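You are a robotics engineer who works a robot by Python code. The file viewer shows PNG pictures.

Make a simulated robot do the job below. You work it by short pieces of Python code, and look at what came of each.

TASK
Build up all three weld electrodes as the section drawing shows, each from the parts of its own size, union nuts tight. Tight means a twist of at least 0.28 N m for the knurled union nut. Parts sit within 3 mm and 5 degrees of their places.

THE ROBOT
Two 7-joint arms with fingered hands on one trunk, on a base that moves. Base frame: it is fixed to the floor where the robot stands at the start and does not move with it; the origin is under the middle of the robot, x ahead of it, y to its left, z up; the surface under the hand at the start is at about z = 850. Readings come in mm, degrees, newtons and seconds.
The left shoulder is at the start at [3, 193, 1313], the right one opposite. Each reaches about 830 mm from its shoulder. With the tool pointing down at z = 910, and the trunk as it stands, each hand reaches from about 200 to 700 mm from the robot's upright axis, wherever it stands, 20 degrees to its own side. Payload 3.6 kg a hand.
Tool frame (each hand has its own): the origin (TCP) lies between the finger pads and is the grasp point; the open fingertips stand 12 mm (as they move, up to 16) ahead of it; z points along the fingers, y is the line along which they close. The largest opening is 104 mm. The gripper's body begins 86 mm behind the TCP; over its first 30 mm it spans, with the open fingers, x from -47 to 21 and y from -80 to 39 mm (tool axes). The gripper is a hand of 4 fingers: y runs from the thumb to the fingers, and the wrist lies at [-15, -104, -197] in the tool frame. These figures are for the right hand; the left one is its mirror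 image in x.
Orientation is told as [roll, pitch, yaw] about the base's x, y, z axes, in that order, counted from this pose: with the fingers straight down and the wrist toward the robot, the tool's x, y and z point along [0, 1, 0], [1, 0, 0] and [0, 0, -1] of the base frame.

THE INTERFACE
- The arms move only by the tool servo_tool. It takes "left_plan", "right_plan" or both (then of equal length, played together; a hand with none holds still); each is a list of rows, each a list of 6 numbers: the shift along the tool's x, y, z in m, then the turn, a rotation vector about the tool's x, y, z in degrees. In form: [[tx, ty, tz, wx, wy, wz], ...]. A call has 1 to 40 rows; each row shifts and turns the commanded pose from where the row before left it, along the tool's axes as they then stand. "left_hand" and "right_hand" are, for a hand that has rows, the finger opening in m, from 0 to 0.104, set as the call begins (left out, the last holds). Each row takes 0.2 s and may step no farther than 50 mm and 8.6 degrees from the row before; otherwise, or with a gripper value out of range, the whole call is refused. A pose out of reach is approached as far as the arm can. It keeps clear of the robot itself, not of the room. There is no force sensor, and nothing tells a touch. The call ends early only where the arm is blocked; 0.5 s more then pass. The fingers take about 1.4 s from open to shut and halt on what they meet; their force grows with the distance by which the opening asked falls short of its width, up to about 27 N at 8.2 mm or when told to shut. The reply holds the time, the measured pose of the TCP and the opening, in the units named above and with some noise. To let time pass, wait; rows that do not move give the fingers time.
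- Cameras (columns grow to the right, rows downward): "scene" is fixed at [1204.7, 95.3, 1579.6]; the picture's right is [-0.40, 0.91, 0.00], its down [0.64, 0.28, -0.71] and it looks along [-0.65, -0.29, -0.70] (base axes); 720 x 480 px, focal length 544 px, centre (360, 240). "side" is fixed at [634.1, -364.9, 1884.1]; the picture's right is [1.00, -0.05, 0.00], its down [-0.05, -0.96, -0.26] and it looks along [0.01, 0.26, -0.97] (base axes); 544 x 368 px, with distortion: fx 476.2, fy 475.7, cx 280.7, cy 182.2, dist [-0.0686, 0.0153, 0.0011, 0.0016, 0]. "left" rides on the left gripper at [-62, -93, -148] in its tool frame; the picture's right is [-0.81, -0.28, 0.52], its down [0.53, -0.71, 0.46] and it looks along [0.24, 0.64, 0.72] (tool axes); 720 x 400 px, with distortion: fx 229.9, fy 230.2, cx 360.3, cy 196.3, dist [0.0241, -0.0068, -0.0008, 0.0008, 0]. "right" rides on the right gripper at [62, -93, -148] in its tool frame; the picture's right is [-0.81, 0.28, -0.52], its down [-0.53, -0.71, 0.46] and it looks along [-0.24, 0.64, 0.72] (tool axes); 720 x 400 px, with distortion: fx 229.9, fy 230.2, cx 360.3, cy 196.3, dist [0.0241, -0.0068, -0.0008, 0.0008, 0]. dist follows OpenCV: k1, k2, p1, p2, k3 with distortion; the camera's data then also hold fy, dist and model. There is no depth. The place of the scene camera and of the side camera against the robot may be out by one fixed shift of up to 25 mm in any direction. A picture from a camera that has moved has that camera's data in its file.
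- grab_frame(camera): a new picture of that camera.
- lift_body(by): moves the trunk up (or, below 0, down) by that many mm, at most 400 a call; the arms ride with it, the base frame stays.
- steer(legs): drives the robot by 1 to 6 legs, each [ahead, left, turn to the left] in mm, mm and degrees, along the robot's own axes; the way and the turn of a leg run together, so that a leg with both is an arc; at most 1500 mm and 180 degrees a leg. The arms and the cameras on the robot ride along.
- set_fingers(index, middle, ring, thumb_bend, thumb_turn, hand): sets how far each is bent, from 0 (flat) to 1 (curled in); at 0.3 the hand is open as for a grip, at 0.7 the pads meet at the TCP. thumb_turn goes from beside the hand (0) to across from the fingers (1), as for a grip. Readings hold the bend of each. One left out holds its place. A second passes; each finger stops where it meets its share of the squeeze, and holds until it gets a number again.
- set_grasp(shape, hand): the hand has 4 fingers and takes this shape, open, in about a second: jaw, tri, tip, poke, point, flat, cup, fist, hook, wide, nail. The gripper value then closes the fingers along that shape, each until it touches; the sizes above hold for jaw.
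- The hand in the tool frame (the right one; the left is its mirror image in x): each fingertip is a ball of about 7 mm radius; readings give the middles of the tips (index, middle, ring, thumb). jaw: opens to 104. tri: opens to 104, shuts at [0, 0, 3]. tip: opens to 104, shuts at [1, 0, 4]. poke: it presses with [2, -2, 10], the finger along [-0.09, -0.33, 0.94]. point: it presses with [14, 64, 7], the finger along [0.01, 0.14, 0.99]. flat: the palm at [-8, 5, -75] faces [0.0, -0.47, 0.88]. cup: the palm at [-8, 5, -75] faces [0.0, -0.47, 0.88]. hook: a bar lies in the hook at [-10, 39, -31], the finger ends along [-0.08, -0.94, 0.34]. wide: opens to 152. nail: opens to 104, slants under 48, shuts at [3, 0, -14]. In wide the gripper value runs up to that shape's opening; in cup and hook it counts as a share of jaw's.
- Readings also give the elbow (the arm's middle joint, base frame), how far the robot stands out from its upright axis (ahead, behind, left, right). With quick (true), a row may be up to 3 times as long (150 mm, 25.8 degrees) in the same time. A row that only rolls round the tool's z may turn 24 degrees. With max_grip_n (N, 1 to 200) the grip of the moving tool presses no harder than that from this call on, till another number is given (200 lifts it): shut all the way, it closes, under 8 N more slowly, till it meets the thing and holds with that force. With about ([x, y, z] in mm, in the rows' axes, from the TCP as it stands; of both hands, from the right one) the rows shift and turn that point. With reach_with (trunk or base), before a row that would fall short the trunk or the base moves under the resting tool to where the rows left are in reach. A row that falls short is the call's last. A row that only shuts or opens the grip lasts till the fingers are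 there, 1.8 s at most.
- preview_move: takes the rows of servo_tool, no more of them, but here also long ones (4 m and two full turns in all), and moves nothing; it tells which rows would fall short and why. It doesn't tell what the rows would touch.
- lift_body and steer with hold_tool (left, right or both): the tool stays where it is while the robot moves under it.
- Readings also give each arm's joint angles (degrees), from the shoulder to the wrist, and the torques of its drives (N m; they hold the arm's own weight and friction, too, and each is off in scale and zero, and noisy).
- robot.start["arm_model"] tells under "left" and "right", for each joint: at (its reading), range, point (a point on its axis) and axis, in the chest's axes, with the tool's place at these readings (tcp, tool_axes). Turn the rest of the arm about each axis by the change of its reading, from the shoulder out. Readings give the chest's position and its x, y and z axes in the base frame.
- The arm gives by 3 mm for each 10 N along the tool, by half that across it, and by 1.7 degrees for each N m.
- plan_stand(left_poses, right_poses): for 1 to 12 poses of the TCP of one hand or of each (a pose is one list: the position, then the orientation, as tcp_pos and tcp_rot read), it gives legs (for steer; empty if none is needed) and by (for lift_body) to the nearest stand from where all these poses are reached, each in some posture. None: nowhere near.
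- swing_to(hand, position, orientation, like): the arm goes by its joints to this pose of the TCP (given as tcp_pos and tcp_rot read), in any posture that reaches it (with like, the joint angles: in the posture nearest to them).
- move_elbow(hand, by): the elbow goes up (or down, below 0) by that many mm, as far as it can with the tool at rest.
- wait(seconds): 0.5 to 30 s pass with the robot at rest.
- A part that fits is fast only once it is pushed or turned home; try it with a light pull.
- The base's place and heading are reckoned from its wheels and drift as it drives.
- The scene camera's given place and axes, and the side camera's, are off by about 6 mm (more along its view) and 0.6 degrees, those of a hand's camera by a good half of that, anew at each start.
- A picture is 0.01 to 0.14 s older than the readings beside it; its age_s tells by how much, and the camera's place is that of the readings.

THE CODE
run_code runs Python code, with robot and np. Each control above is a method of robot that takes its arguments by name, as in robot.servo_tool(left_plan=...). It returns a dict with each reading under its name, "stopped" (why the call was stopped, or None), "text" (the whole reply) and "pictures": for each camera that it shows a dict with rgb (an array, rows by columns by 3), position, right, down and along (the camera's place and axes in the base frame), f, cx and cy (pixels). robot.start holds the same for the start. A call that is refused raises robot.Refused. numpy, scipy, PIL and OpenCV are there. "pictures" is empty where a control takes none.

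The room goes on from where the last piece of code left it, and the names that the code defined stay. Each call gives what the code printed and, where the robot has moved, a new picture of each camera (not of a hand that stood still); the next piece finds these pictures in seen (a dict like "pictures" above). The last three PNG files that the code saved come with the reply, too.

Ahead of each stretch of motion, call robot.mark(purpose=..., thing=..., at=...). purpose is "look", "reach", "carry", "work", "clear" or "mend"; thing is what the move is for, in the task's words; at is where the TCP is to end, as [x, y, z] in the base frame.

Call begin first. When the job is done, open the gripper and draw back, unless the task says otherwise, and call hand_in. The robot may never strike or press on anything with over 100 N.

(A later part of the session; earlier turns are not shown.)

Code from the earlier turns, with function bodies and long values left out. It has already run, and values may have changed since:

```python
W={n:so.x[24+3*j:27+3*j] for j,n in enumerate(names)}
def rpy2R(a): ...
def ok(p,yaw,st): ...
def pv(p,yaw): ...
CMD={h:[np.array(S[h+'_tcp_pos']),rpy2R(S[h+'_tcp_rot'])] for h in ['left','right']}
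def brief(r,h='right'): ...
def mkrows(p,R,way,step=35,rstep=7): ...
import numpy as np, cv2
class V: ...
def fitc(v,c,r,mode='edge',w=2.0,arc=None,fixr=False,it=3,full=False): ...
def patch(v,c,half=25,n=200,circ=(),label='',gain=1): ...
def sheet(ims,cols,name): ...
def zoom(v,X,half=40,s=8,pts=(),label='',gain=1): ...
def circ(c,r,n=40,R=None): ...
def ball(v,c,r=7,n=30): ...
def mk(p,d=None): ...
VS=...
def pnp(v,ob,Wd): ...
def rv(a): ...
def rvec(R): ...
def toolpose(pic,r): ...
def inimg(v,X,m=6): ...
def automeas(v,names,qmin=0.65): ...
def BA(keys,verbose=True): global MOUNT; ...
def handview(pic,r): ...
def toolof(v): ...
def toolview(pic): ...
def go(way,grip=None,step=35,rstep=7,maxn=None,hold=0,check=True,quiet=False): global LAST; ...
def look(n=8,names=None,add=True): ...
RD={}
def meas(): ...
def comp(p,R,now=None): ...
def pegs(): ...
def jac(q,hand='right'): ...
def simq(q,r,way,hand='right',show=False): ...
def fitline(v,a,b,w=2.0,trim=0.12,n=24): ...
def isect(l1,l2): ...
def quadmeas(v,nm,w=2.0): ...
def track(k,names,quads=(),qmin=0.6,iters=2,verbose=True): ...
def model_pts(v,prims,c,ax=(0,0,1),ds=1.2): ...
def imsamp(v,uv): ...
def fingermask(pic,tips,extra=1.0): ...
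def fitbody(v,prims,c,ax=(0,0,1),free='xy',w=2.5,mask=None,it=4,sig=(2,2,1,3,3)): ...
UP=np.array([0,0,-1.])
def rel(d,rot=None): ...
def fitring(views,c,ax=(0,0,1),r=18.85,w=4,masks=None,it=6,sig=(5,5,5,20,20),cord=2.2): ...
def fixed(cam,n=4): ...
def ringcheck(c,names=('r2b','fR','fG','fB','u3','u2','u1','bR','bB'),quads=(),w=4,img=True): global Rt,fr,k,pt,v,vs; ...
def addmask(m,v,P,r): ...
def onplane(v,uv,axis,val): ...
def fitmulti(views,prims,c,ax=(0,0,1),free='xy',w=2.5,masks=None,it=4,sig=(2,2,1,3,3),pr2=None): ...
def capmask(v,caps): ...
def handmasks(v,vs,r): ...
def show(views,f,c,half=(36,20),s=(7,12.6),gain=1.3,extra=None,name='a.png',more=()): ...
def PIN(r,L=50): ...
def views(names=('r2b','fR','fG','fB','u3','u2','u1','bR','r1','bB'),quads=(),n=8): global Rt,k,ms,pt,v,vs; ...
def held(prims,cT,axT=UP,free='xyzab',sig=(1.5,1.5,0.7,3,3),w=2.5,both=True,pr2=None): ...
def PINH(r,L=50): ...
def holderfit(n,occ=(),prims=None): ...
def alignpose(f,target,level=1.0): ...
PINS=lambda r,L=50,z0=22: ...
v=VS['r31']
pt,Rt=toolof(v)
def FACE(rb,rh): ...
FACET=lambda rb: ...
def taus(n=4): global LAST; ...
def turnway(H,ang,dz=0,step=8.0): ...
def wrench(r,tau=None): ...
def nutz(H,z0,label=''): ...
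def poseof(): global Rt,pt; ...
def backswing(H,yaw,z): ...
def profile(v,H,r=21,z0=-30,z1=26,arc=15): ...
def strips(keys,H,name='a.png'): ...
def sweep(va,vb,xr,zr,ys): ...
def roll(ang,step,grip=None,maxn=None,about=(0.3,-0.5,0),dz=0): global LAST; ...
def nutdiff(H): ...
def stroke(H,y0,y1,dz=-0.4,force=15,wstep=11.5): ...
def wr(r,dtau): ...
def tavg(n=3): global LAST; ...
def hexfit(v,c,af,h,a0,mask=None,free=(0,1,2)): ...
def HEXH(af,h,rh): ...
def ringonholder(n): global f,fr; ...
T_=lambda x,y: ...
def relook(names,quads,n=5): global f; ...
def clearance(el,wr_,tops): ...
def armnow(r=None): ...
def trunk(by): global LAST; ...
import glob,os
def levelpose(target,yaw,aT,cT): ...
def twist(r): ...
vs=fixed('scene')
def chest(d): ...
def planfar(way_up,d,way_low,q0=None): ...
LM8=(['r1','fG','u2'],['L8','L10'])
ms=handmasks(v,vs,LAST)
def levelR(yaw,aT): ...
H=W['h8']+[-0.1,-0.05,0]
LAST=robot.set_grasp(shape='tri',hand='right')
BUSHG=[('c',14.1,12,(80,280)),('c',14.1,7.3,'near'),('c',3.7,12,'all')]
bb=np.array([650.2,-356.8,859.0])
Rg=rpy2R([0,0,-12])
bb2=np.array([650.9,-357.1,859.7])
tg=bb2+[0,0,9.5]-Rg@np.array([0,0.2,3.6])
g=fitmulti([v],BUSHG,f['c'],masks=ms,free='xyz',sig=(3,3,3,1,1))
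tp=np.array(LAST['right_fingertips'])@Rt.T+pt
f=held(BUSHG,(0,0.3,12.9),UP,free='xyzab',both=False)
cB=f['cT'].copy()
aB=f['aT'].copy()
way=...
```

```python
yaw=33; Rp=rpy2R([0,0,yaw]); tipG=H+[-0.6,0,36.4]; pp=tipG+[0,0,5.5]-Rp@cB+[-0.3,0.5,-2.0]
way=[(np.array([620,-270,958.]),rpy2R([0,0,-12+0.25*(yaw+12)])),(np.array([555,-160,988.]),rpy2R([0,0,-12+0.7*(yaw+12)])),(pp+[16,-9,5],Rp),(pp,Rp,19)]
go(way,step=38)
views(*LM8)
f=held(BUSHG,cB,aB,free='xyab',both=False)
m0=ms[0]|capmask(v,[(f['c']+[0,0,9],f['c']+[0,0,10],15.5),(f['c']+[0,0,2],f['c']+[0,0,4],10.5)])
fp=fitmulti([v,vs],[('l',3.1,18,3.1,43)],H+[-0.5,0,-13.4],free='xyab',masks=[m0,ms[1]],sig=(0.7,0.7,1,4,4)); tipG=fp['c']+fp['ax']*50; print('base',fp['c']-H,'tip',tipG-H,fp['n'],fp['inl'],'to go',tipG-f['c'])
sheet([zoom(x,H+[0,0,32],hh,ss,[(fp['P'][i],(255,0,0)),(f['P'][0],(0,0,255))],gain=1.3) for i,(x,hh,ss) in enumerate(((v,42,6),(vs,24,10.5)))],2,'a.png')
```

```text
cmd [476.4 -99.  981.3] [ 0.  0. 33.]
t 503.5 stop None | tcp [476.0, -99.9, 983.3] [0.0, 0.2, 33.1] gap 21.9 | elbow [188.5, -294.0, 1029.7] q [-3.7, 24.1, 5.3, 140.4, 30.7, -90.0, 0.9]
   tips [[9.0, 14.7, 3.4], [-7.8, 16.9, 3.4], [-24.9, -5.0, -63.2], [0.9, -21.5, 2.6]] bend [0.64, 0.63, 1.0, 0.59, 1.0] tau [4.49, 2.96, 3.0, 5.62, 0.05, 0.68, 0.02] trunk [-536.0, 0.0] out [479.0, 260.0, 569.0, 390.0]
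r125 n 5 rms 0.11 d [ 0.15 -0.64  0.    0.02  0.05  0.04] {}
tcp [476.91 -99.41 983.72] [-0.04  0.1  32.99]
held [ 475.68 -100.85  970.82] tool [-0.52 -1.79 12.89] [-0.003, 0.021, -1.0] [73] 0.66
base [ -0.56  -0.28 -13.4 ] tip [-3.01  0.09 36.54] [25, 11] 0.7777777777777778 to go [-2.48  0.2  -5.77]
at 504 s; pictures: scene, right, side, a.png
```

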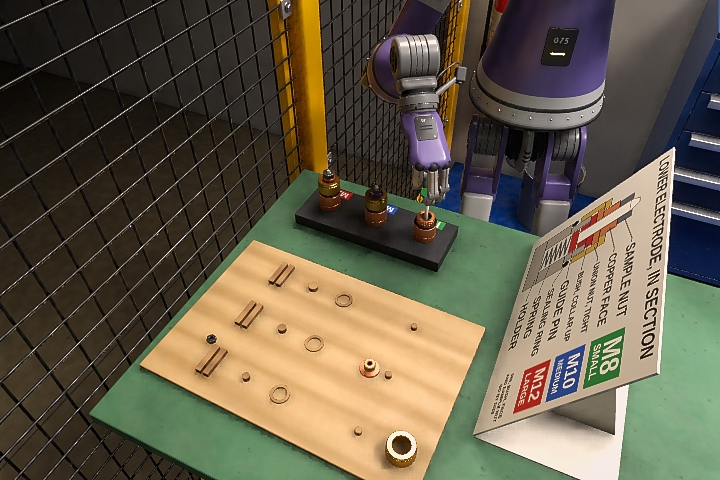

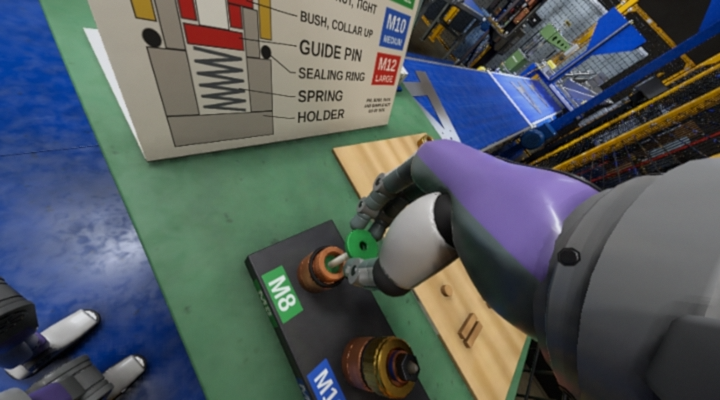

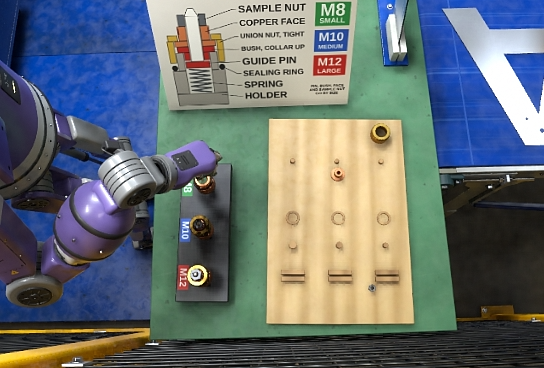

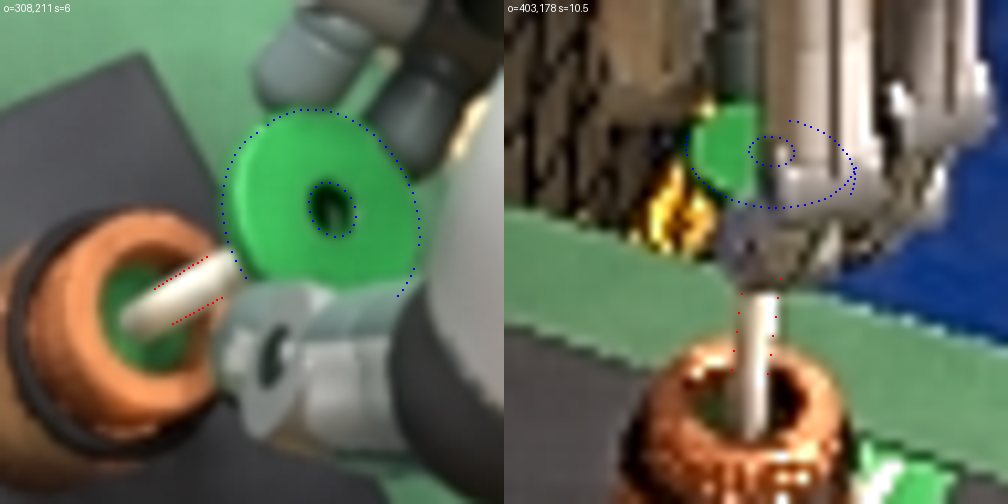

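```python
print(sorted(glob.glob('/workdir/runs/start0/*'),key=os.path.getmtime)[-25:])
print(sorted(glob.glob('/workdir/*'))[:20])
v1=VS['r121']; m1=handmasks(v1,vs,RD['r121'])[0]
PG=lambda L:[('c',3.1,6,(-70,70)),('l',3.1,9,3.1,L-7),('l',3.1,L-5.5,1.6,L-0.5),('c',1.5,L,'far')]
for L in (49,50):
    g=fitmulti([v1,v],PG(L),H+[-1,0,-13.3],free='xy',masks=[m1,m0],sig=(1,1,1,4,4)); print(L,'upright',g['c']-H,g['n'],'%.2f'%g['inl'])
    g=fitmulti([v1,v],PG(L),H+[-1,0,-13.3],free='xyab',masks=[m1,m0],sig=(1,1,1,4,4)); print(L,'free',g['c']-H,g['c']+g['ax']*L-H,g['n'],'%.2f'%g['inl'])
sheet([zoom(x,H+[0,0,14],24,11,[(g['P'][i],(255,0,0))],gain=1.1) for i,x in enumerate((v1,v))],2,'a.png')
```

```text
['/workdir/runs/start0/now.json', '/workdir/runs/start0/printed.txt', '/workdir/runs/start0/lib.py', '/workdir/runs/start0/lib2.py', '/workdir/runs/start0/lib4.py', '/workdir/runs/start0/lib5.py', '/workdir/runs/start0/lib3.py', '/workdir/runs/start0/lib6.py', '/workdir/runs/start0/b.png', '/workdir/runs/start0/c.png', '/workdir/runs/start0/a.png', '/workdir/runs/start0/pics']
['/workdir/pics', '/workdir/runs']
49 upright [ -0.62  -0.35 -13.3 ] [58, 38] 0.81
49 free [ -0.8   -0.36 -13.3 ] [-0.5  -0.34 35.7 ] [58, 38] 0.82
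50 upright [ -0.78  -0.31 -13.3 ] [58, 37] 0.85
50 free [ -0.71  -0.41 -13.3 ] [-0.92 -0.17 36.7 ] [58, 38] 0.84
at 504 s; pictures: a.png
```

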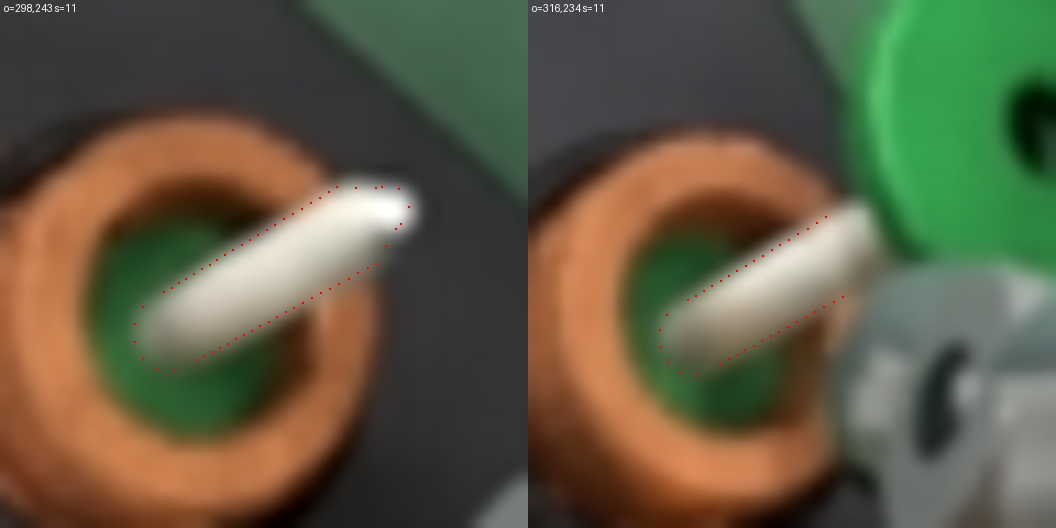

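```python
pinc=H+[-0.7,-0.3,0]
go([alignpose(f,pinc+[0,0,28],0.5)+(3.6,),alignpose(f,H+[-0.3,-0.1,3],0.5)+(6.3,)])
cB=f['cT'].copy(); aB=f['aT'].copy()
views(*LM8)
f=held(BUSHG[:2],cB,aB,free='xyab',both=False); print('off',f['c']-H,f['ax'])
fh=holderfit('h8',[(f['c']+[0,0,8],f['c']+[0,0,11],15.5),(f['c']+[0,0,1],f['c']+[0,0,6],11)],[('c',16,0,'all'),('c',21,-50,'near'),('l',21,-48,21,-20)])
sheet([zoom(x,H+[0,0,12],hh,ss,[(f['P'][0],(0,0,255))],gain=1.3) for i,(x,hh,ss) in enumerate(((v,42,6),(vs,24,10.5)))],2,'a.png')
```

```text
cmd [476.5 -99.1 942. ] [-0.1 -0.7 33. ]
t 505.5 stop None | tcp [476.0, -100.8, 944.2] [0.1, -0.2, 33.1] gap 21.9 | elbow [160.3, -295.4, 1030.7] q [-8.5, 22.8, 4.1, 135.5, 28.0, -80.7, -2.5]
   tips [[9.0, 14.7, 3.4], [-7.8, 16.9, 3.4], [-24.9, -5.0, -63.2], [0.9, -21.5, 2.6]] bend [0.64, 0.63, 1.0, 0.59, 1.0] tau [2.85, 2.85, 2.84, 6.06, 0.0, 0.74, -0.02] trunk [-536.0, 0.0] out [479.0, 260.0, 569.0, 381.0]
r126 n 4 rms 0.07 d [ 0.23 -0.3   1.29  0.05  0.06  0.04] {}
tcp [ 477.47 -100.19  943.34] [ 0.08 -0.31 33.02]
held [ 477.25 -101.77  930.43] tool [-1.22 -1.12 12.9 ] [0.145, -0.097, -0.985] [54] 0.69
off [ 1.04 -1.03  1.92] [-0.16  0.06  0.98]
holder fit-map [-0.15 -0.08  0.  ] [105] 0.90 tool [ 0.2  -1.5  14.82]
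at 506 s; pictures: scene, right, side, a.png
```

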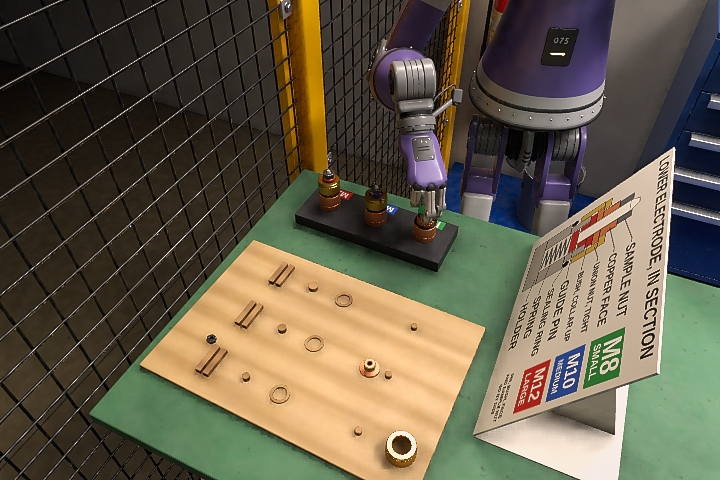

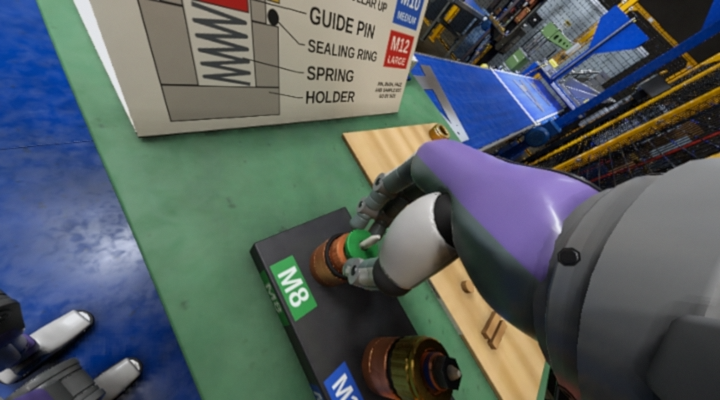

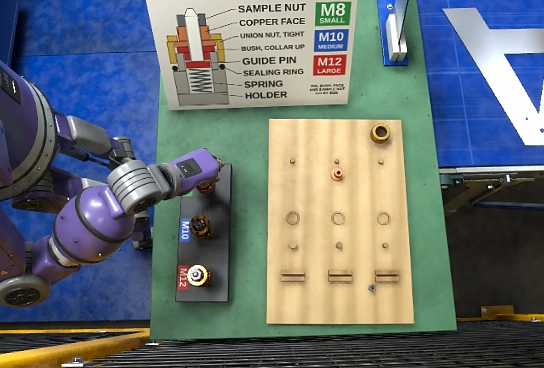

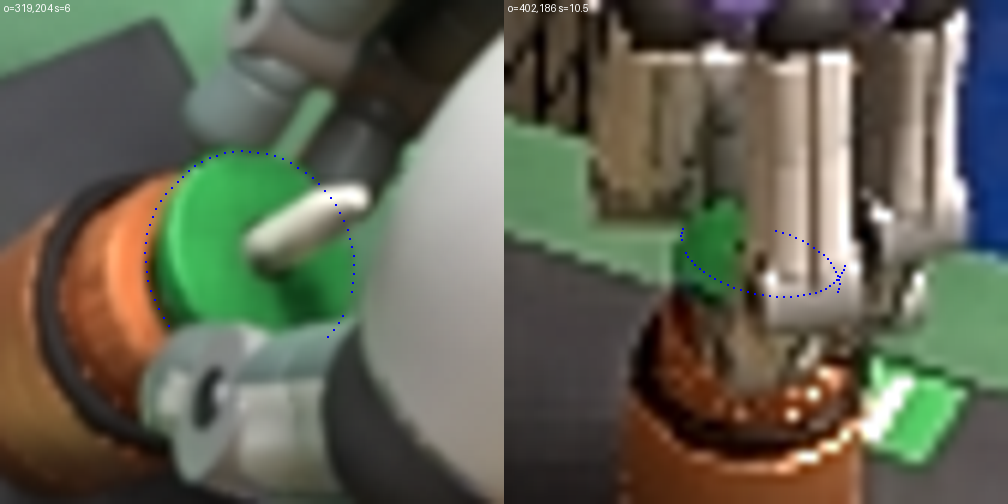

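```python
f=dict(cT=np.array([-0.5,-1.75,12.9]),ax=np.array([0,0,1.])); ctr=fh['c']
go([alignpose(f,ctr+[0,0,1.0],0)+(2,),alignpose(f,ctr+[0,0,-3.1],0)+(2.1,)])
views(*LM8)
g=held(BUSHG[:2],f['cT'],UP,free='xy',both=False); print('off',g['c']-H)
sheet([zoom(x,H+[0,0,8],hh,ss,[(g['P'][0],(0,0,255))],gain=1.3) for i,(x,hh,ss) in enumerate(((v,42,6),(vs,24,10.5)))],2,'a.png')
```

```text
cmd [476.3 -98.3 937. ] [-0.1 -0.7 33. ]
t 506.6 stop None | tcp [476.5, -100.6, 939.6] [0.0, -0.2, 33.0] gap 21.9 | elbow [159.2, -294.6, 1026.2] q [-8.9, 22.6, 3.8, 135.0, 27.5, -79.9, -2.7]
   tips [[9.0, 14.7, 3.4], [-7.8, 16.9, 3.4], [-24.9, -5.0, -63.2], [0.9, -21.5, 2.6]] bend [0.64, 0.63, 1.0, 0.59, 1.0] tau [3.1, 2.35, 2.84, 6.03, 0.01, 0.71, -0.04] trunk [-536.0, 0.0] out [479.0, 260.0, 569.0, 380.0]
r127 n 4 rms 0.11 d [-0.22 -0.44  1.07  0.06 -0.01  0.04] {}
tcp [477.23 -99.38 939.16] [ 0.01 -0.27 32.98]
held [ 476.59 -100.5   926.25] tool [-0.6  -1.21 12.9 ] [0.0, 0.0, -1.0] [52] 0.73
off [ 0.38  0.24 -2.26]
at 507 s; pictures: scene, right, side, a.png
```

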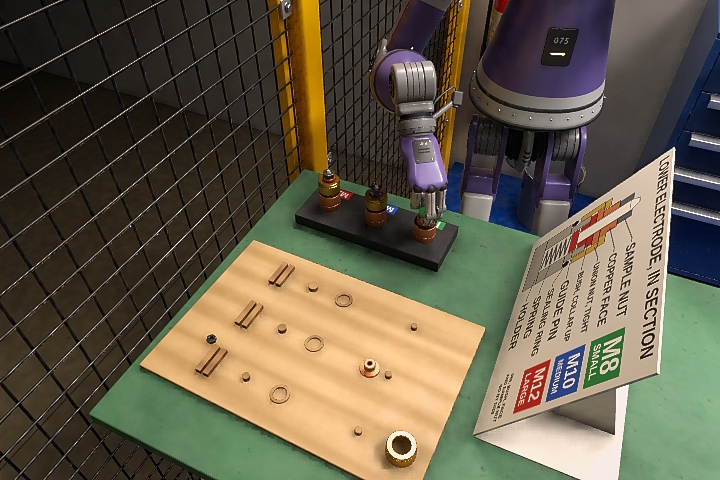

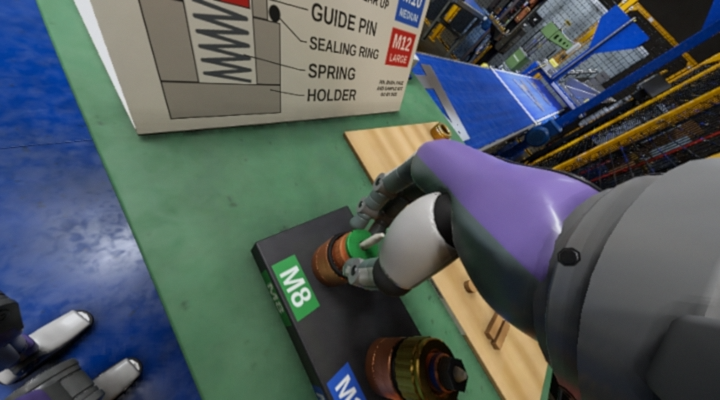

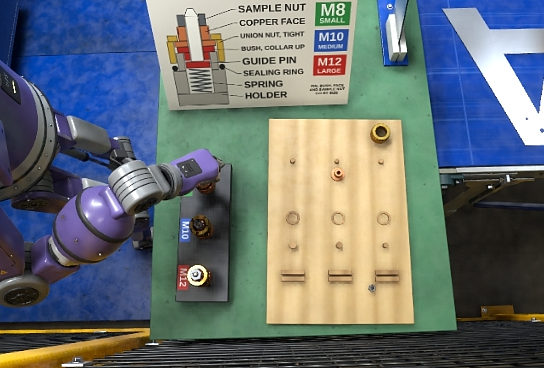

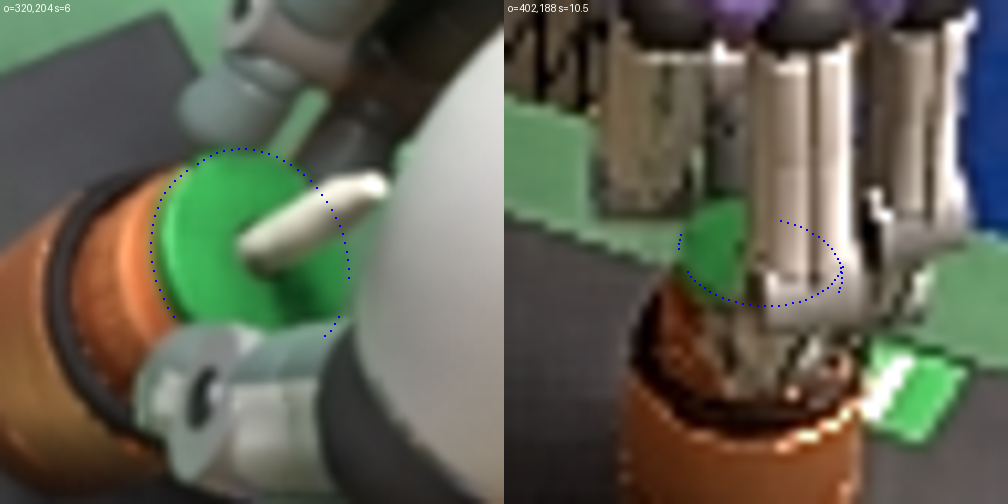

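```python
robot.mark(purpose='clear',thing='bush M8',at=[484,-100,983])
go([],grip=35,hold=1,check=False,quiet=True)
go([rel([0,0,38])+(19,),(CMD['right'][0]+[8,0,45],rpy2R([0,0,28]),14)])
views(*LM8)
g=fitmulti([v,vs],BUSHG[:2],H+[0,0,-7],free='xyz',masks=[ms[0]|capmask(v,[(H+[0,0,5],H+[0,0,36],4)]),ms[1]],sig=(0.5,0.5,3,1,1)); print('bush',g['c']-H,g['n'],g['inl'])
fp=fitmulti([v,vs],[('c',3.1,18.4,(-70,70)),('l',3.1,21,3.1,43),('l',3.1,44.5,1.6,49.5),('c',1.5,50,'far')],H+[-0.3,0,-13.4],free='xyz',masks=ms,sig=(0.7,0.7,1,4,4)); print('pin',fp['c']-H,fp['n'],fp['inl'])
sheet([zoom(x,H+[0,0,12],hh,ss,[(g['P'][i],(0,0,255)),(fp['P'][i],(255,0,0))],gain=1.3) for i,(x,hh,ss) in enumerate(((v,36,7),(vs,24,10.5)))],2,'a.png')
```

```text
cmd [484.3 -98.3 982. ] [ 0.  0. 28.]
t 509.2 stop None | tcp [484.2, -99.5, 984.8] [0.0, 0.2, 28.1] gap 35.3 | elbow [188.1, -281.2, 1022.5] q [-2.0, 22.1, 4.3, 140.1, 26.1, -91.6, 4.1]
   tips [[8.9, 23.6, 3.4], [-9.2, 24.4, 3.9], [-25.2, -7.4, -55.9], [-0.2, -24.7, 2.9]] bend [0.57, 0.56, 0.95, 0.56, 1.0] tau [5.12, 3.5, 2.73, 5.37, -0.07, 0.71, -0.06] trunk [-536.0, 0.0] out [479.0, 260.0, 569.0, 378.0]
r128 n 6 rms 0.11 d [-0.04 -0.49  0.38  0.08 -0.05 -0.02] {}
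tcp [485.05 -98.68 984.26] [ 0.04  0.15 28.14]
bush [ 0.06  0.27 -7.03] [60, 30] 0.6555555555555556
pin [ -0.29   0.27 -13.39] [44, 8] 0.6730769230769231
at 509 s; pictures: scene, right, side, a.png
```

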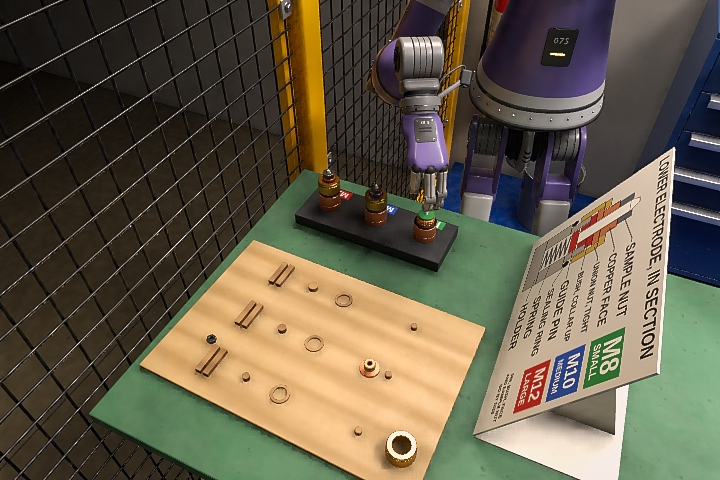

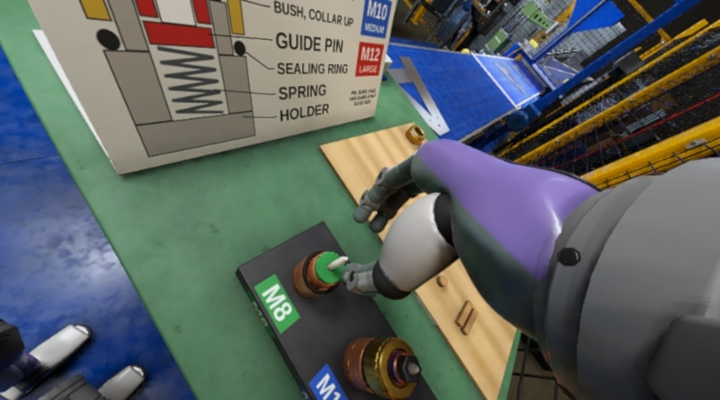

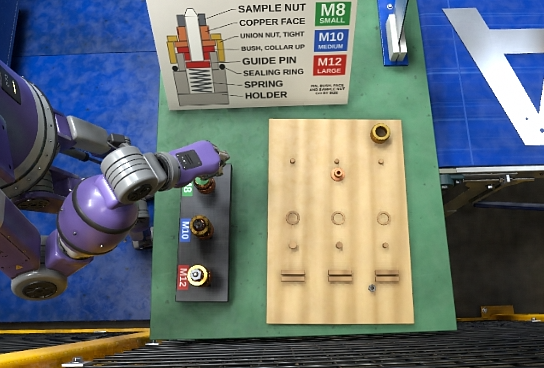

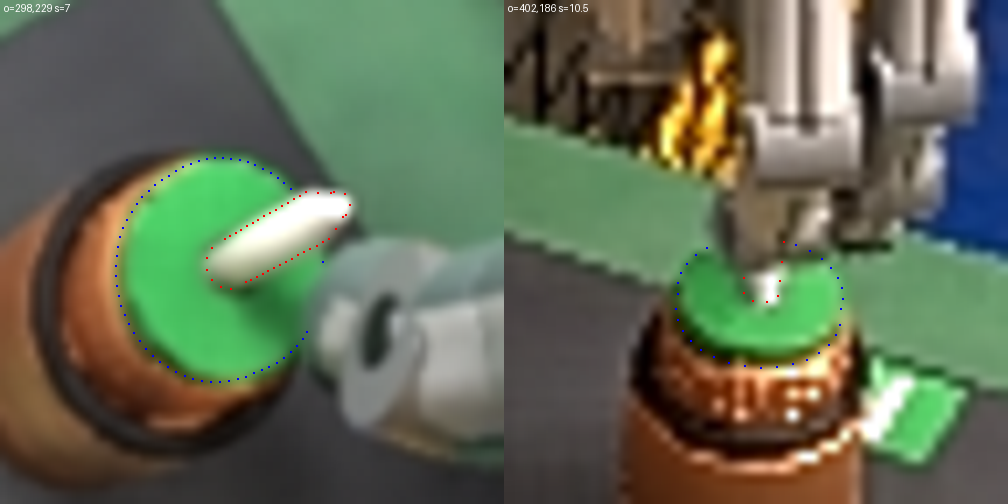

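```python
TOPS=[W[n]+[0,0,37] for n in ('h12','h10','h8')]; tipG=H+[-0.25,0.2,36.4]
base=np.r_[W['fG'][:2],859.0]; Rg=rpy2R([0,0,0]); tg=base+[0,0,12.3]-Rg@np.array([0,0.5,3.7])
robot.mark(purpose='reach',thing='copper face M8',at=np.round(tg).tolist())
way=[(np.array([560,-96,978.]),rpy2R([0,0,18])),(np.array([710,-89,930.]),rpy2R([0,0,3])),(tg+[0,0,21],Rg,30)]
o=simq(LAST['right_joint angles'],LAST,[w[:2] for w in way]+[(tg,Rg)],show=True); cl=[clearance(e,w,TOPS).tolist() for q,e,w in o]; print(cl)
if np.min(cl)>25:
    go(way,grip=30,step=40)
    views(['fG','u2'],[]); armnow()
    f=fitmulti([v],FACE(8.5,3.7),base,masks=ms,free='xy'); print(f['c'],f['n'],f['inl'],'tool',Rt.T@(f['c']-pt))
    sheet([zoom(x,base+[0,0,8],hh,ss,[(f['P'][0],(0,255,0))],gain=1.3) for i,(x,hh,ss) in enumerate(((v,40,6),(vs,24,10)))],2,'a.png')
```

```text
[560. -96. 978.] q [ 10.  19.   1. 127.  18. -91.   9.] elbow [ 246. -251. 1020.] wrist [ 465. -143. 1175.]
[710. -89. 930.] q [ 31.  13.  -4.  88.   5. -76.  15.] elbow [ 340. -191. 1048.] wrist [ 606. -109. 1127.]
[769. -86. 896.] q [ 42.  11.  -5.  64.   2. -63.  16.] elbow [ 383. -167. 1078.] wrist [ 665. -101. 1093.]
[769. -86. 875.] q [ 42.  11.  -5.  60.   2. -59.  16.] elbow [ 382. -165. 1078.] wrist [ 665. -101. 1072.]
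[[138.0, 113.0, 133.0], [114.0, 61.0, 69.0], [126.0, 66.0, 64.0], [125.0, 62.0, 56.0]]
cmd [769.3 -86.4 896. ] [0. 0. 0.]
t 511.7 stop None | tcp [769.6, -88.7, 896.4] [-0.4, 0.1, 0.0] gap 30.0 | elbow [384.9, -169.7, 1078.8] q [42.2, 12.3, -6.3, 63.9, 3.3, -63.1, 17.1]
   tips [[9.2, 22.3, 3.8], [-9.6, 22.0, 3.8], [-24.8, -6.4, -55.1], [0.2, -23.4, 2.8]] bend [0.58, 0.58, 0.95, 0.58, 1.0] tau [15.6, 1.91, 2.56, 6.71, -0.06, 0.52, -0.01] trunk [-536.0, 0.0] out [653.0, 260.0, 569.0, 330.0]
r129 n 2 rms 0.06 d [-0.3   0.09 -0.09 -0.01 -0.08 -0.17] {}
tcp [769.07 -87.59 896.07] [-0.39  0.22  0.08]
shoulder [ 175. -163. 1313.] elbow [ 384. -172. 1080.] wrist [ 665. -102. 1095.] pitch 6.9 clear [124.  67.  67.]
[770.18 -86.61 859.  ] [80] 0.7625 tool [ 1.24  1.25 37.06]
at 512 s; pictures: scene, right, side, a.png
```

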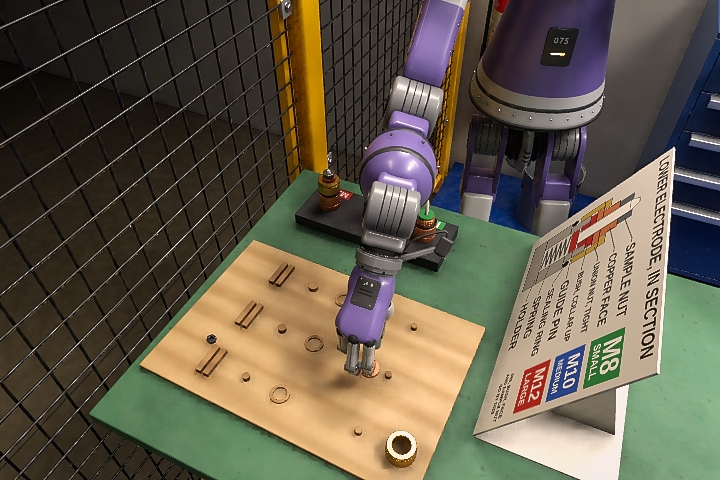

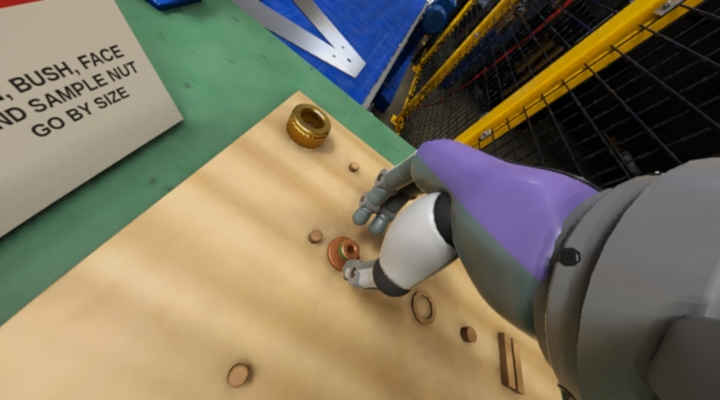

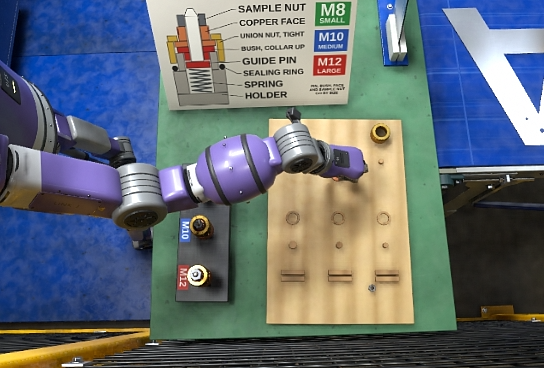

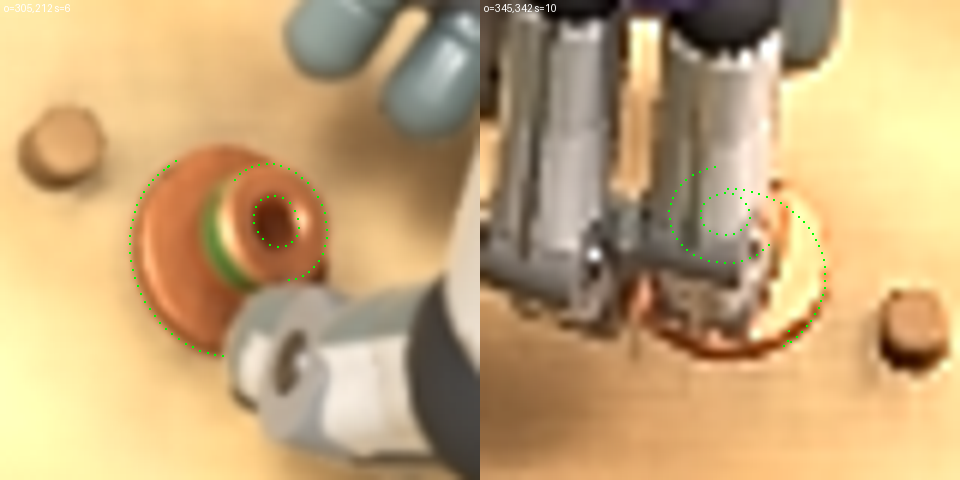

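```python
base=f['c'].copy(); tg=base+[0,0,12.6]-Rg@np.array([0,0.7,3.7])
go([comp(tg,Rg,(pt,Rt))+(11,)])
views(['u2'],[])
f=held(FACE(8.5,3.7),Rt.T@(base-pt),Rt.T@[0,0,1],free='xy',both=False)
d=f['cT']-[0,0.7,16.3]; print(d)
if np.abs(d).max()<2.0:
    go([rel(Rt@(d*0.8))],grip=0,maxn=5,hold=1,check=False)
    robot.mark(purpose='carry',thing='copper face M8',at=[476,-101,951])
    go([rel([0,0,12])+(12,),rel([-12,0,36])+(27,)])
    views(['u2'],[])
    f=held(FACE(8.5,3.7),(0,0.7,16.3),UP,free='xyab',both=False)
sheet([zoom(x,f['c']+[0,0,8],hh,ss,[(f['P'][0],(0,255,0))],gain=1.3) for i,(x,hh,ss) in enumerate(((v,40,6),(vs,24,10)))],2,'a.png')
```

```text
cmd [769.7 -85.4 875.2] [ 0.4 -0.2 -0.1]
t 512.5 stop None | tcp [768.2, -87.6, 875.1] [-0.3, 0.1, 0.1] gap 30.0 | elbow [383.0, -168.5, 1078.0] q [42.1, 11.7, -6.5, 59.7, 2.8, -58.9, 17.3]
   tips [[9.2, 22.3, 3.8], [-9.6, 22.0, 3.8], [-24.8, -6.4, -55.1], [0.2, -23.4, 2.8]] bend [0.58, 0.58, 0.95, 0.58, 1.0] tau [14.71, 2.15, 2.22, 7.31, -0.08, 0.7, -0.01] trunk [-536.0, 0.0] out [654.0, 260.0, 569.0, 329.0]
r130 n 1 rms 0.03 d [-0.89 -0.12 -0.15  0.02 -0.1  -0.03] {}
tcp [768.22 -86.33 874.58] [-0.25  0.16  0.12]
held [769.22 -86.33 859.  ] tool [ 0.06  1.04 15.58] [-0.004, -0.003, -1.0] [72] 0.74
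[ 0.06  0.34 -0.72]
cmd [770.  -85.4 875.8] [ 0.4 -0.2 -0.1]
t 514.0 stop None | tcp [769.3, -86.8, 875.8] [0.1, 0.0, 0.0] gap 11.8 | elbow [383.9, -170.0, 1079.3] q [42.1, 11.8, -6.3, 59.9, 3.1, -58.7, 17.2]
   tips [[9.3, 10.3, 4.5], [-8.8, 12.3, 3.7], [-25.1, -7.2, -57.9], [0.1, -14.1, 2.8]] bend [0.67, 0.65, 0.97, 0.65, 1.0] tau [15.41, 1.76, 1.95, 6.73, -0.11, 0.6, -0.01] trunk [-536.0, 0.0] out [648.0, 260.0, 569.0, 330.0]
cmd [758.  -85.4 911.8] [ 0.4 -0.2 -0.1]
t 515.1 stop None | tcp [758.1, -87.7, 913.0] [0.1, 0.0, -0.1] gap 11.0 | elbow [374.1, -175.7, 1070.8] q [40.0, 12.7, -5.7, 70.5, 3.6, -67.2, 17.3]
   tips [[9.3, 10.3, 4.5], [-8.8, 12.3, 3.7], [-24.9, -5.1, -63.3], [0.4, -13.5, 2.9]] bend [0.67, 0.65, 1.0, 0.65, 1.0] tau [15.73, 1.48, 2.26, 7.03, -0.08, 0.61, -0.02] trunk [-536.0, 0.0] out [637.0, 260.0, 569.0, 331.0]
r131 n 1 rms 0.03 d [-0.68  0.21 -0.05 -0.03 -0.1  -0.03] {}
tcp [757.56 -86.94 912.08] [ 0.09  0.06 -0.1 ]
held [758.42 -89.36 895.78] tool [-2.45  0.88 16.3 ] [0.092, -0.082, -0.992] [63] 0.76
at 515 s; pictures: scene, right, side, a.png
```

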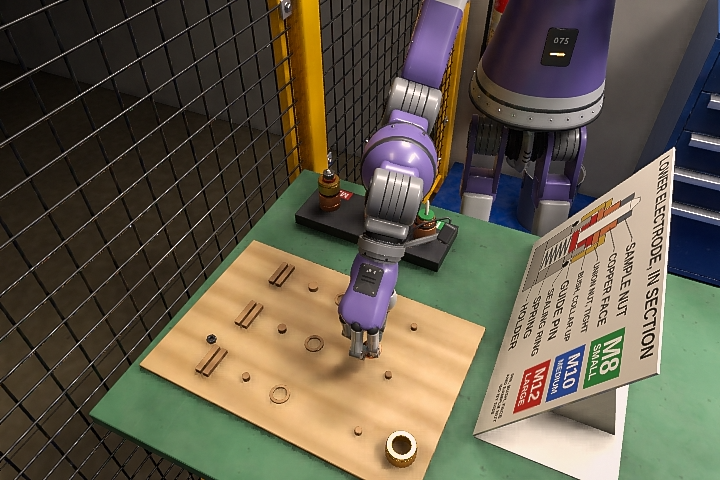

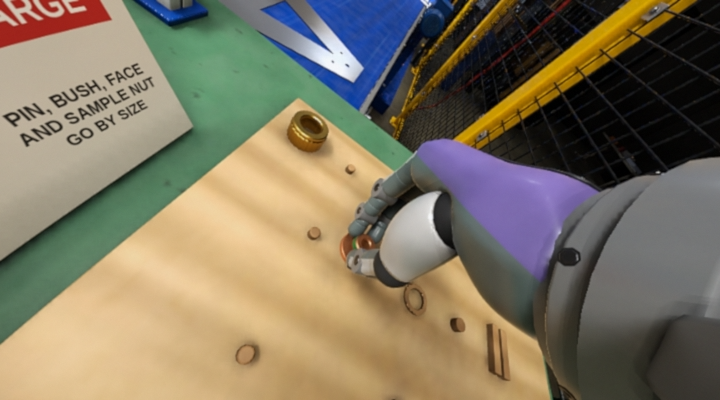

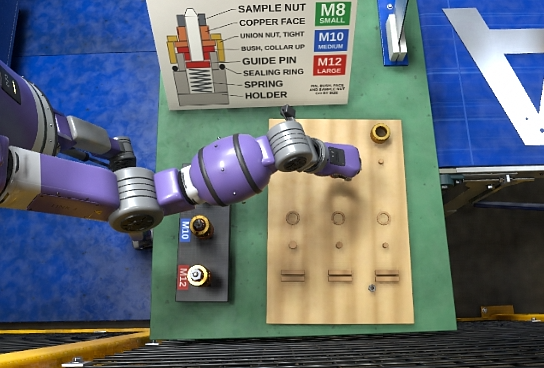

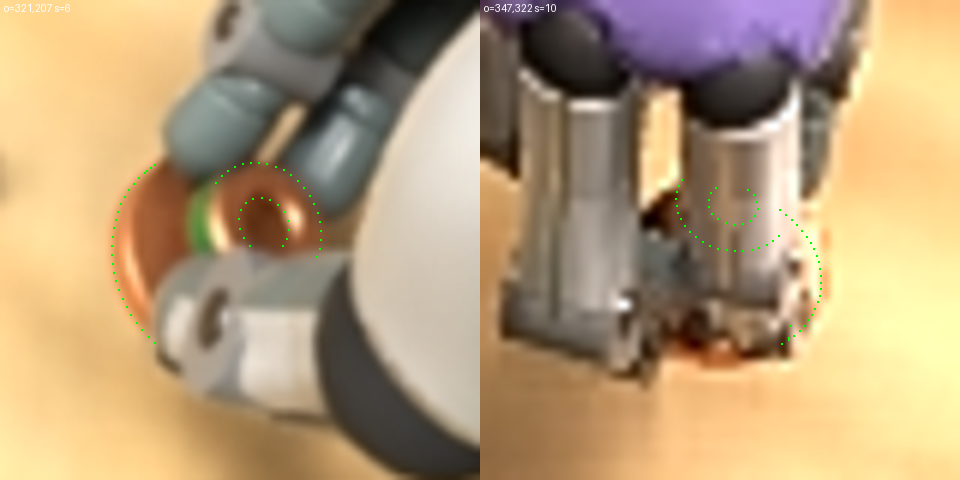

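```python
ims=[]
for kk,z in (('r130',15.6),('r131',16.3)):
    vv=VS[kk]; p_,R_=toolof(vv); m_=handmasks(vv,vs,RD[kk])[0]
    for nm,pr,fr_ in (('top',FACE(8.5,3.7)[:2],'xy'),('flange',[('c',15.4,0.3,'near')],'xy'),('all',FACE(8.5,3.7),'xyab')):
        g=fitmulti([vv],pr,p_+R_@np.array([-0.5,0.5,z]),R_@UP,free=fr_,masks=[m_],sig=(3,3,3,10,10),it=6)
        print(kk,nm,R_.T@(g['c']-p_),np.round(R_.T@g['ax'],3).tolist(),g['n'],'%.2f'%g['inl'])
    tv=toolview(vv.pic); ims.append(zoom(tv,[0,0,8],26,11,[(model_pts(tv,FACE(8.5,3.7),[0.06,1.04,15.6],UP)[0],(0,255,0))],gain=1.3))
sheet(ims,2,'a.png')
```

```text
r130 top [ 0.13  0.73 15.6 ] [0.0, 0.0, -1.0] [46] 0.67
r130 flange [-0.01  1.21 15.6 ] [0.0, 0.0, -1.0] [24] 0.96
r130 all [-0.09  1.67 15.59] [0.009, -0.057, -0.998] [73] 0.81
r131 top [-0.95 -0.08 16.3 ] [0.0, 0.0, -1.0] [37] 0.65
r131 flange [-1.84  0.13 16.3 ] [0.0, 0.0, -1.0] [24] 1.00
r131 all [-2.48  0.96 16.3 ] [0.091, -0.093, -0.992] [62] 0.73
at 515 s; pictures: a.png
```

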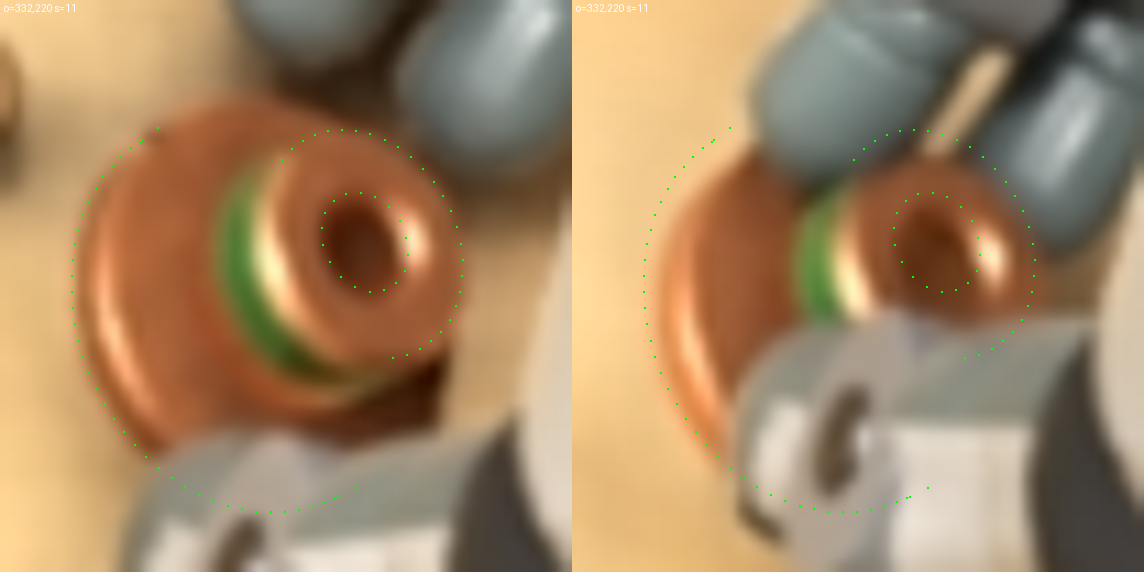

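```python
cF=np.array([-1.7,0.0,16.3]); aF=np.array([0.04,0.01,-1.0]); aF/=np.linalg.norm(aF)
Rp=levelR(34,aF); pp=tipG+[0,0,5.5]-Rp@cF+[-0.7,0.6,-2.2]
way=[(np.array([680,-90,955.]),rpy2R([0,0,8])),(np.array([560,-96,990.]),rpy2R([0,0,24])),(pp+[18,0,6],Rp),(pp,Rp,19)]
o=simq(LAST['right_joint angles'],LAST,[w[:2] for w in way],show=True)
go(way,step=38)
views(*LM8)
ft=fitmulti([v],FACE(8.5,3.7)[:2],pt+Rt@np.array([-0.95,-0.08,16.3]),Rt@UP,free='xy',masks=ms,sig=(3,3,3,10,10),it=6); print('top',Rt.T@(ft['c']-pt),ft['inl'])
fl=fitmulti([v],[('c',15.4,0.3,'near')],pt+Rt@np.array([-1.84,0.13,16.3]),Rt@UP,free='xy',masks=ms,sig=(3,3,3,10,10),it=6); print('flange',Rt.T@(fl['c']-pt),fl['inl'])
c=pt+Rt@cF; m0=ms[0]|capmask(v,[(c+[0,0,2],c+[0,0,3],16.3)])
fp=fitmulti([v,vs],[('c',3.1,18.4,(-70,70)),('l',3.1,21,3.1,43)],H+[-0.3,0.2,-13.4],free='xy',masks=[m0,ms[1]],sig=(0.7,0.7,1,4,4)); print('pin',fp['c']-H,fp['n'],fp['inl'],'face',c-H)
sheet([zoom(x,H+[0,0,36],hh,ss,[(fp['P'][i],(255,0,0)),(model_pts(x,FACE(8.5,3.7),c,Rt@aF)[0],(0,0,255))],gain=1.3) for i,(x,hh,ss) in enumerate(((v,42,6),(vs,24,10.5)))],2,'a.png')
```

```text
[680. -90. 955.] q [ 28.  17.  -4.  98.  11. -82.  13.] elbow [ 327. -212. 1043.] wrist [ 579. -119. 1152.]
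[560. -96. 990.] q [ 11.  23.   1. 127.  25. -91.   6.] elbow [ 257. -267. 1029.] wrist [ 471. -152. 1187.]
[493. -99. 991.] q [ -0.  25.   7. 137.  36. -90.   0.] elbow [ 203. -296. 1031.] wrist [ 417. -178. 1186.]
[475. -99. 985.] q [ -5.  24.   7. 140.  35. -89.   0.] elbow [ 183. -298. 1030.] wrist [ 399. -178. 1180.]
cmd [474.5 -99.2 984.6] [ 2.3 -0.6 34. ]
t 517.6 stop None | tcp [474.4, -99.7, 986.8] [2.0, -0.3, 33.8] gap 9.9 | elbow [184.4, -297.9, 1028.0] q [-4.0, 24.8, 7.2, 140.3, 34.7, -89.5, 0.9]
   tips [[9.5, 8.8, 3.8], [-7.7, 12.4, 3.4], [-24.9, -5.1, -63.3], [0.4, -13.5, 2.9]] bend [0.68, 0.65, 1.0, 0.65, 1.0] tau [4.56, 3.48, 2.67, 5.27, 0.17, 0.62, -0.01] trunk [-536.0, 0.0] out [479.0, 260.0, 569.0, 394.0]
r132 n 5 rms 0.09 d [-0.07 -0.14  0.11 -0.01  0.01  0.05] {}
tcp [474.77 -99.34 987.44] [ 2.04 -0.31 33.74]
top [-1.3  -0.46 16.29] 0.7837837837837838
flange [-2.88 -0.86 16.26] 0.56
pin [ -0.29   0.17 -13.4 ] [11, 16] 0.6666666666666666 face [-0.74  0.53 42.57]
at 518 s; pictures: scene, right, side, a.png
```

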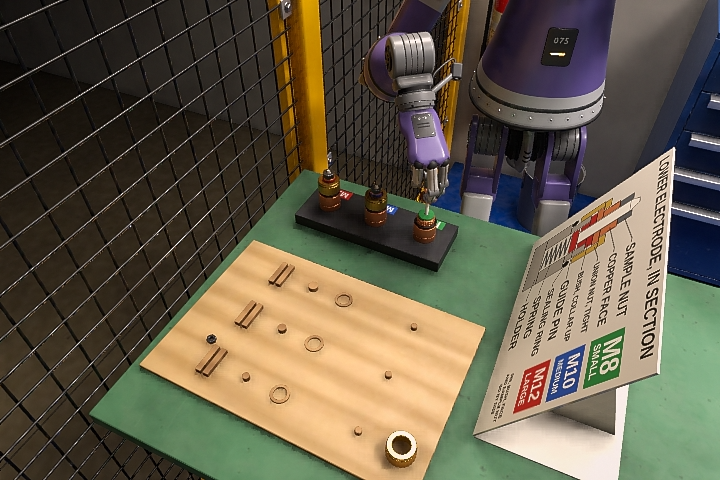

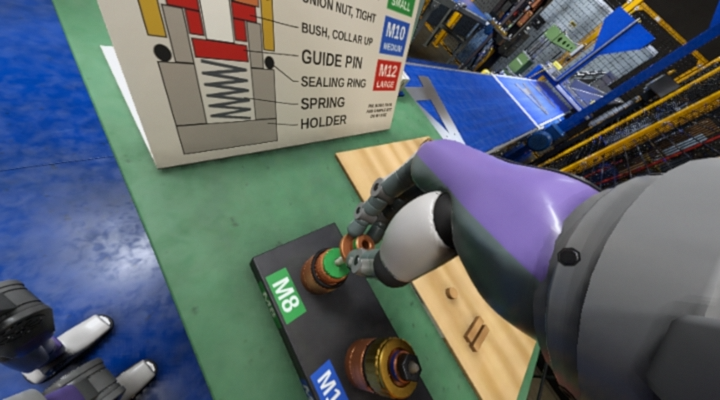

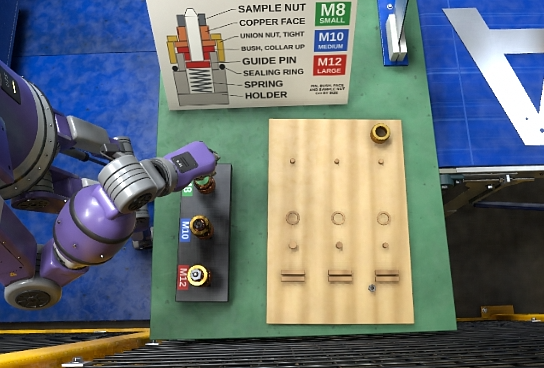

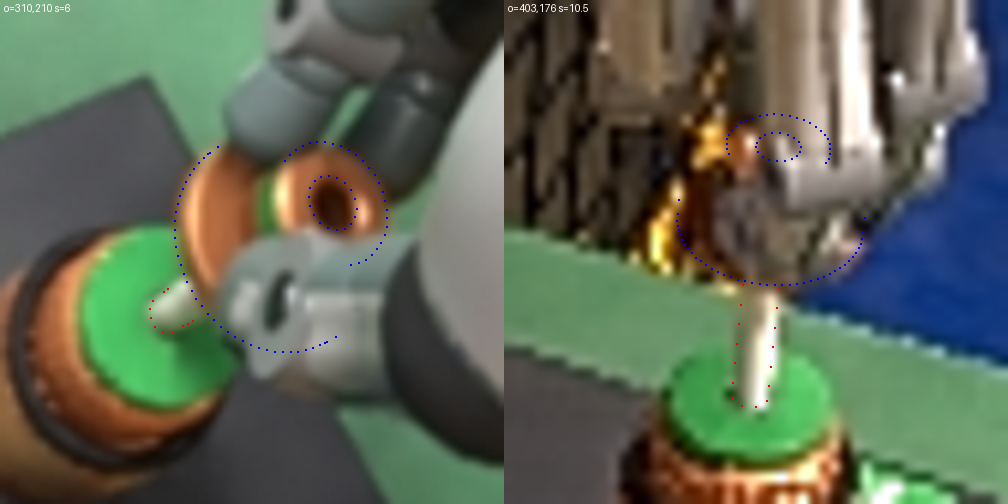

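```python
aF=np.array([0.055,0.01,-1.0]); aF/=np.linalg.norm(aF); f=dict(cT=np.array([-2.2,-0.45,16.3]),ax=Rt@aF)
pinc=H+[-0.27,0.2,0]
go([alignpose(f,pinc+[0,0,38.5],0.8)+(4,),alignpose(f,pinc+[0,0,28],0.8)+(3.5,),alignpose(f,H+[-0.1,0.1,10],0.8)+(6,)])
views(*LM8)
ft=fitmulti([v],FACE(8.5,3.7)[:1],pt+Rt@np.array([-1.3,-0.46,16.3]),Rt@UP,free='xy',masks=[ms[0]|capmask(v,[(H+[0,0,27],H+[0,0,36],4)])],sig=(3,3,3,10,10),it=6); print('top',Rt.T@(ft['c']-pt),ft['inl'])
fl=fitmulti([v],[('c',15.4,0.3,'near')],pt+Rt@np.array([-2.3,-0.5,16.3]),Rt@UP,free='xy',masks=ms,sig=(3,3,3,10,10),it=6); print('flange',Rt.T@(fl['c']-pt),fl['inl'])
c=pt+Rt@f['cT']; print(c-H,Rt@aF)
sheet([zoom(x,H+[0,0,16],hh,ss,[(model_pts(x,FACE(8.5,3.7),c,Rt@aF)[0],(0,0,255))],gain=1.3) for i,(x,hh,ss) in enumerate(((v,36,7),(vs,24,10.5)))],2,'a.png')
```

```text
cmd [475.4 -99.2 952. ] [ 3.2 -0.8 34. ]
t 519.7 stop None | tcp [475.9, -100.5, 953.5] [3.0, -0.4, 33.9] gap 9.3 | elbow [164.8, -298.3, 1027.9] q [-7.7, 23.5, 6.5, 136.0, 33.3, -82.5, -2.4]
   tips [[9.5, 8.8, 3.8], [-7.7, 12.4, 3.4], [-24.9, -5.1, -63.3], [0.3, -14.0, 3.7]] bend [0.68, 0.65, 1.0, 0.65, 1.0] tau [4.38, 2.56, 3.0, 6.08, 0.06, 0.76, 0.03] trunk [-536.0, 0.0] out [479.0, 260.0, 569.0, 387.0]
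r133 n 4 rms 0.08 d [-0.09 -0.09  0.16 -0.   -0.    0.05] {}
tcp [475.76 -99.95 953.74] [ 3.   -0.42 33.78]
top [-1.82 -1.35 16.27] 0.7857142857142857
flange [-3.03 -0.83 16.26] 0.6521739130434783
[ 0.03 -0.51  8.83] [0. 0. 1.]
at 520 s; pictures: scene, right, side, a.png
```

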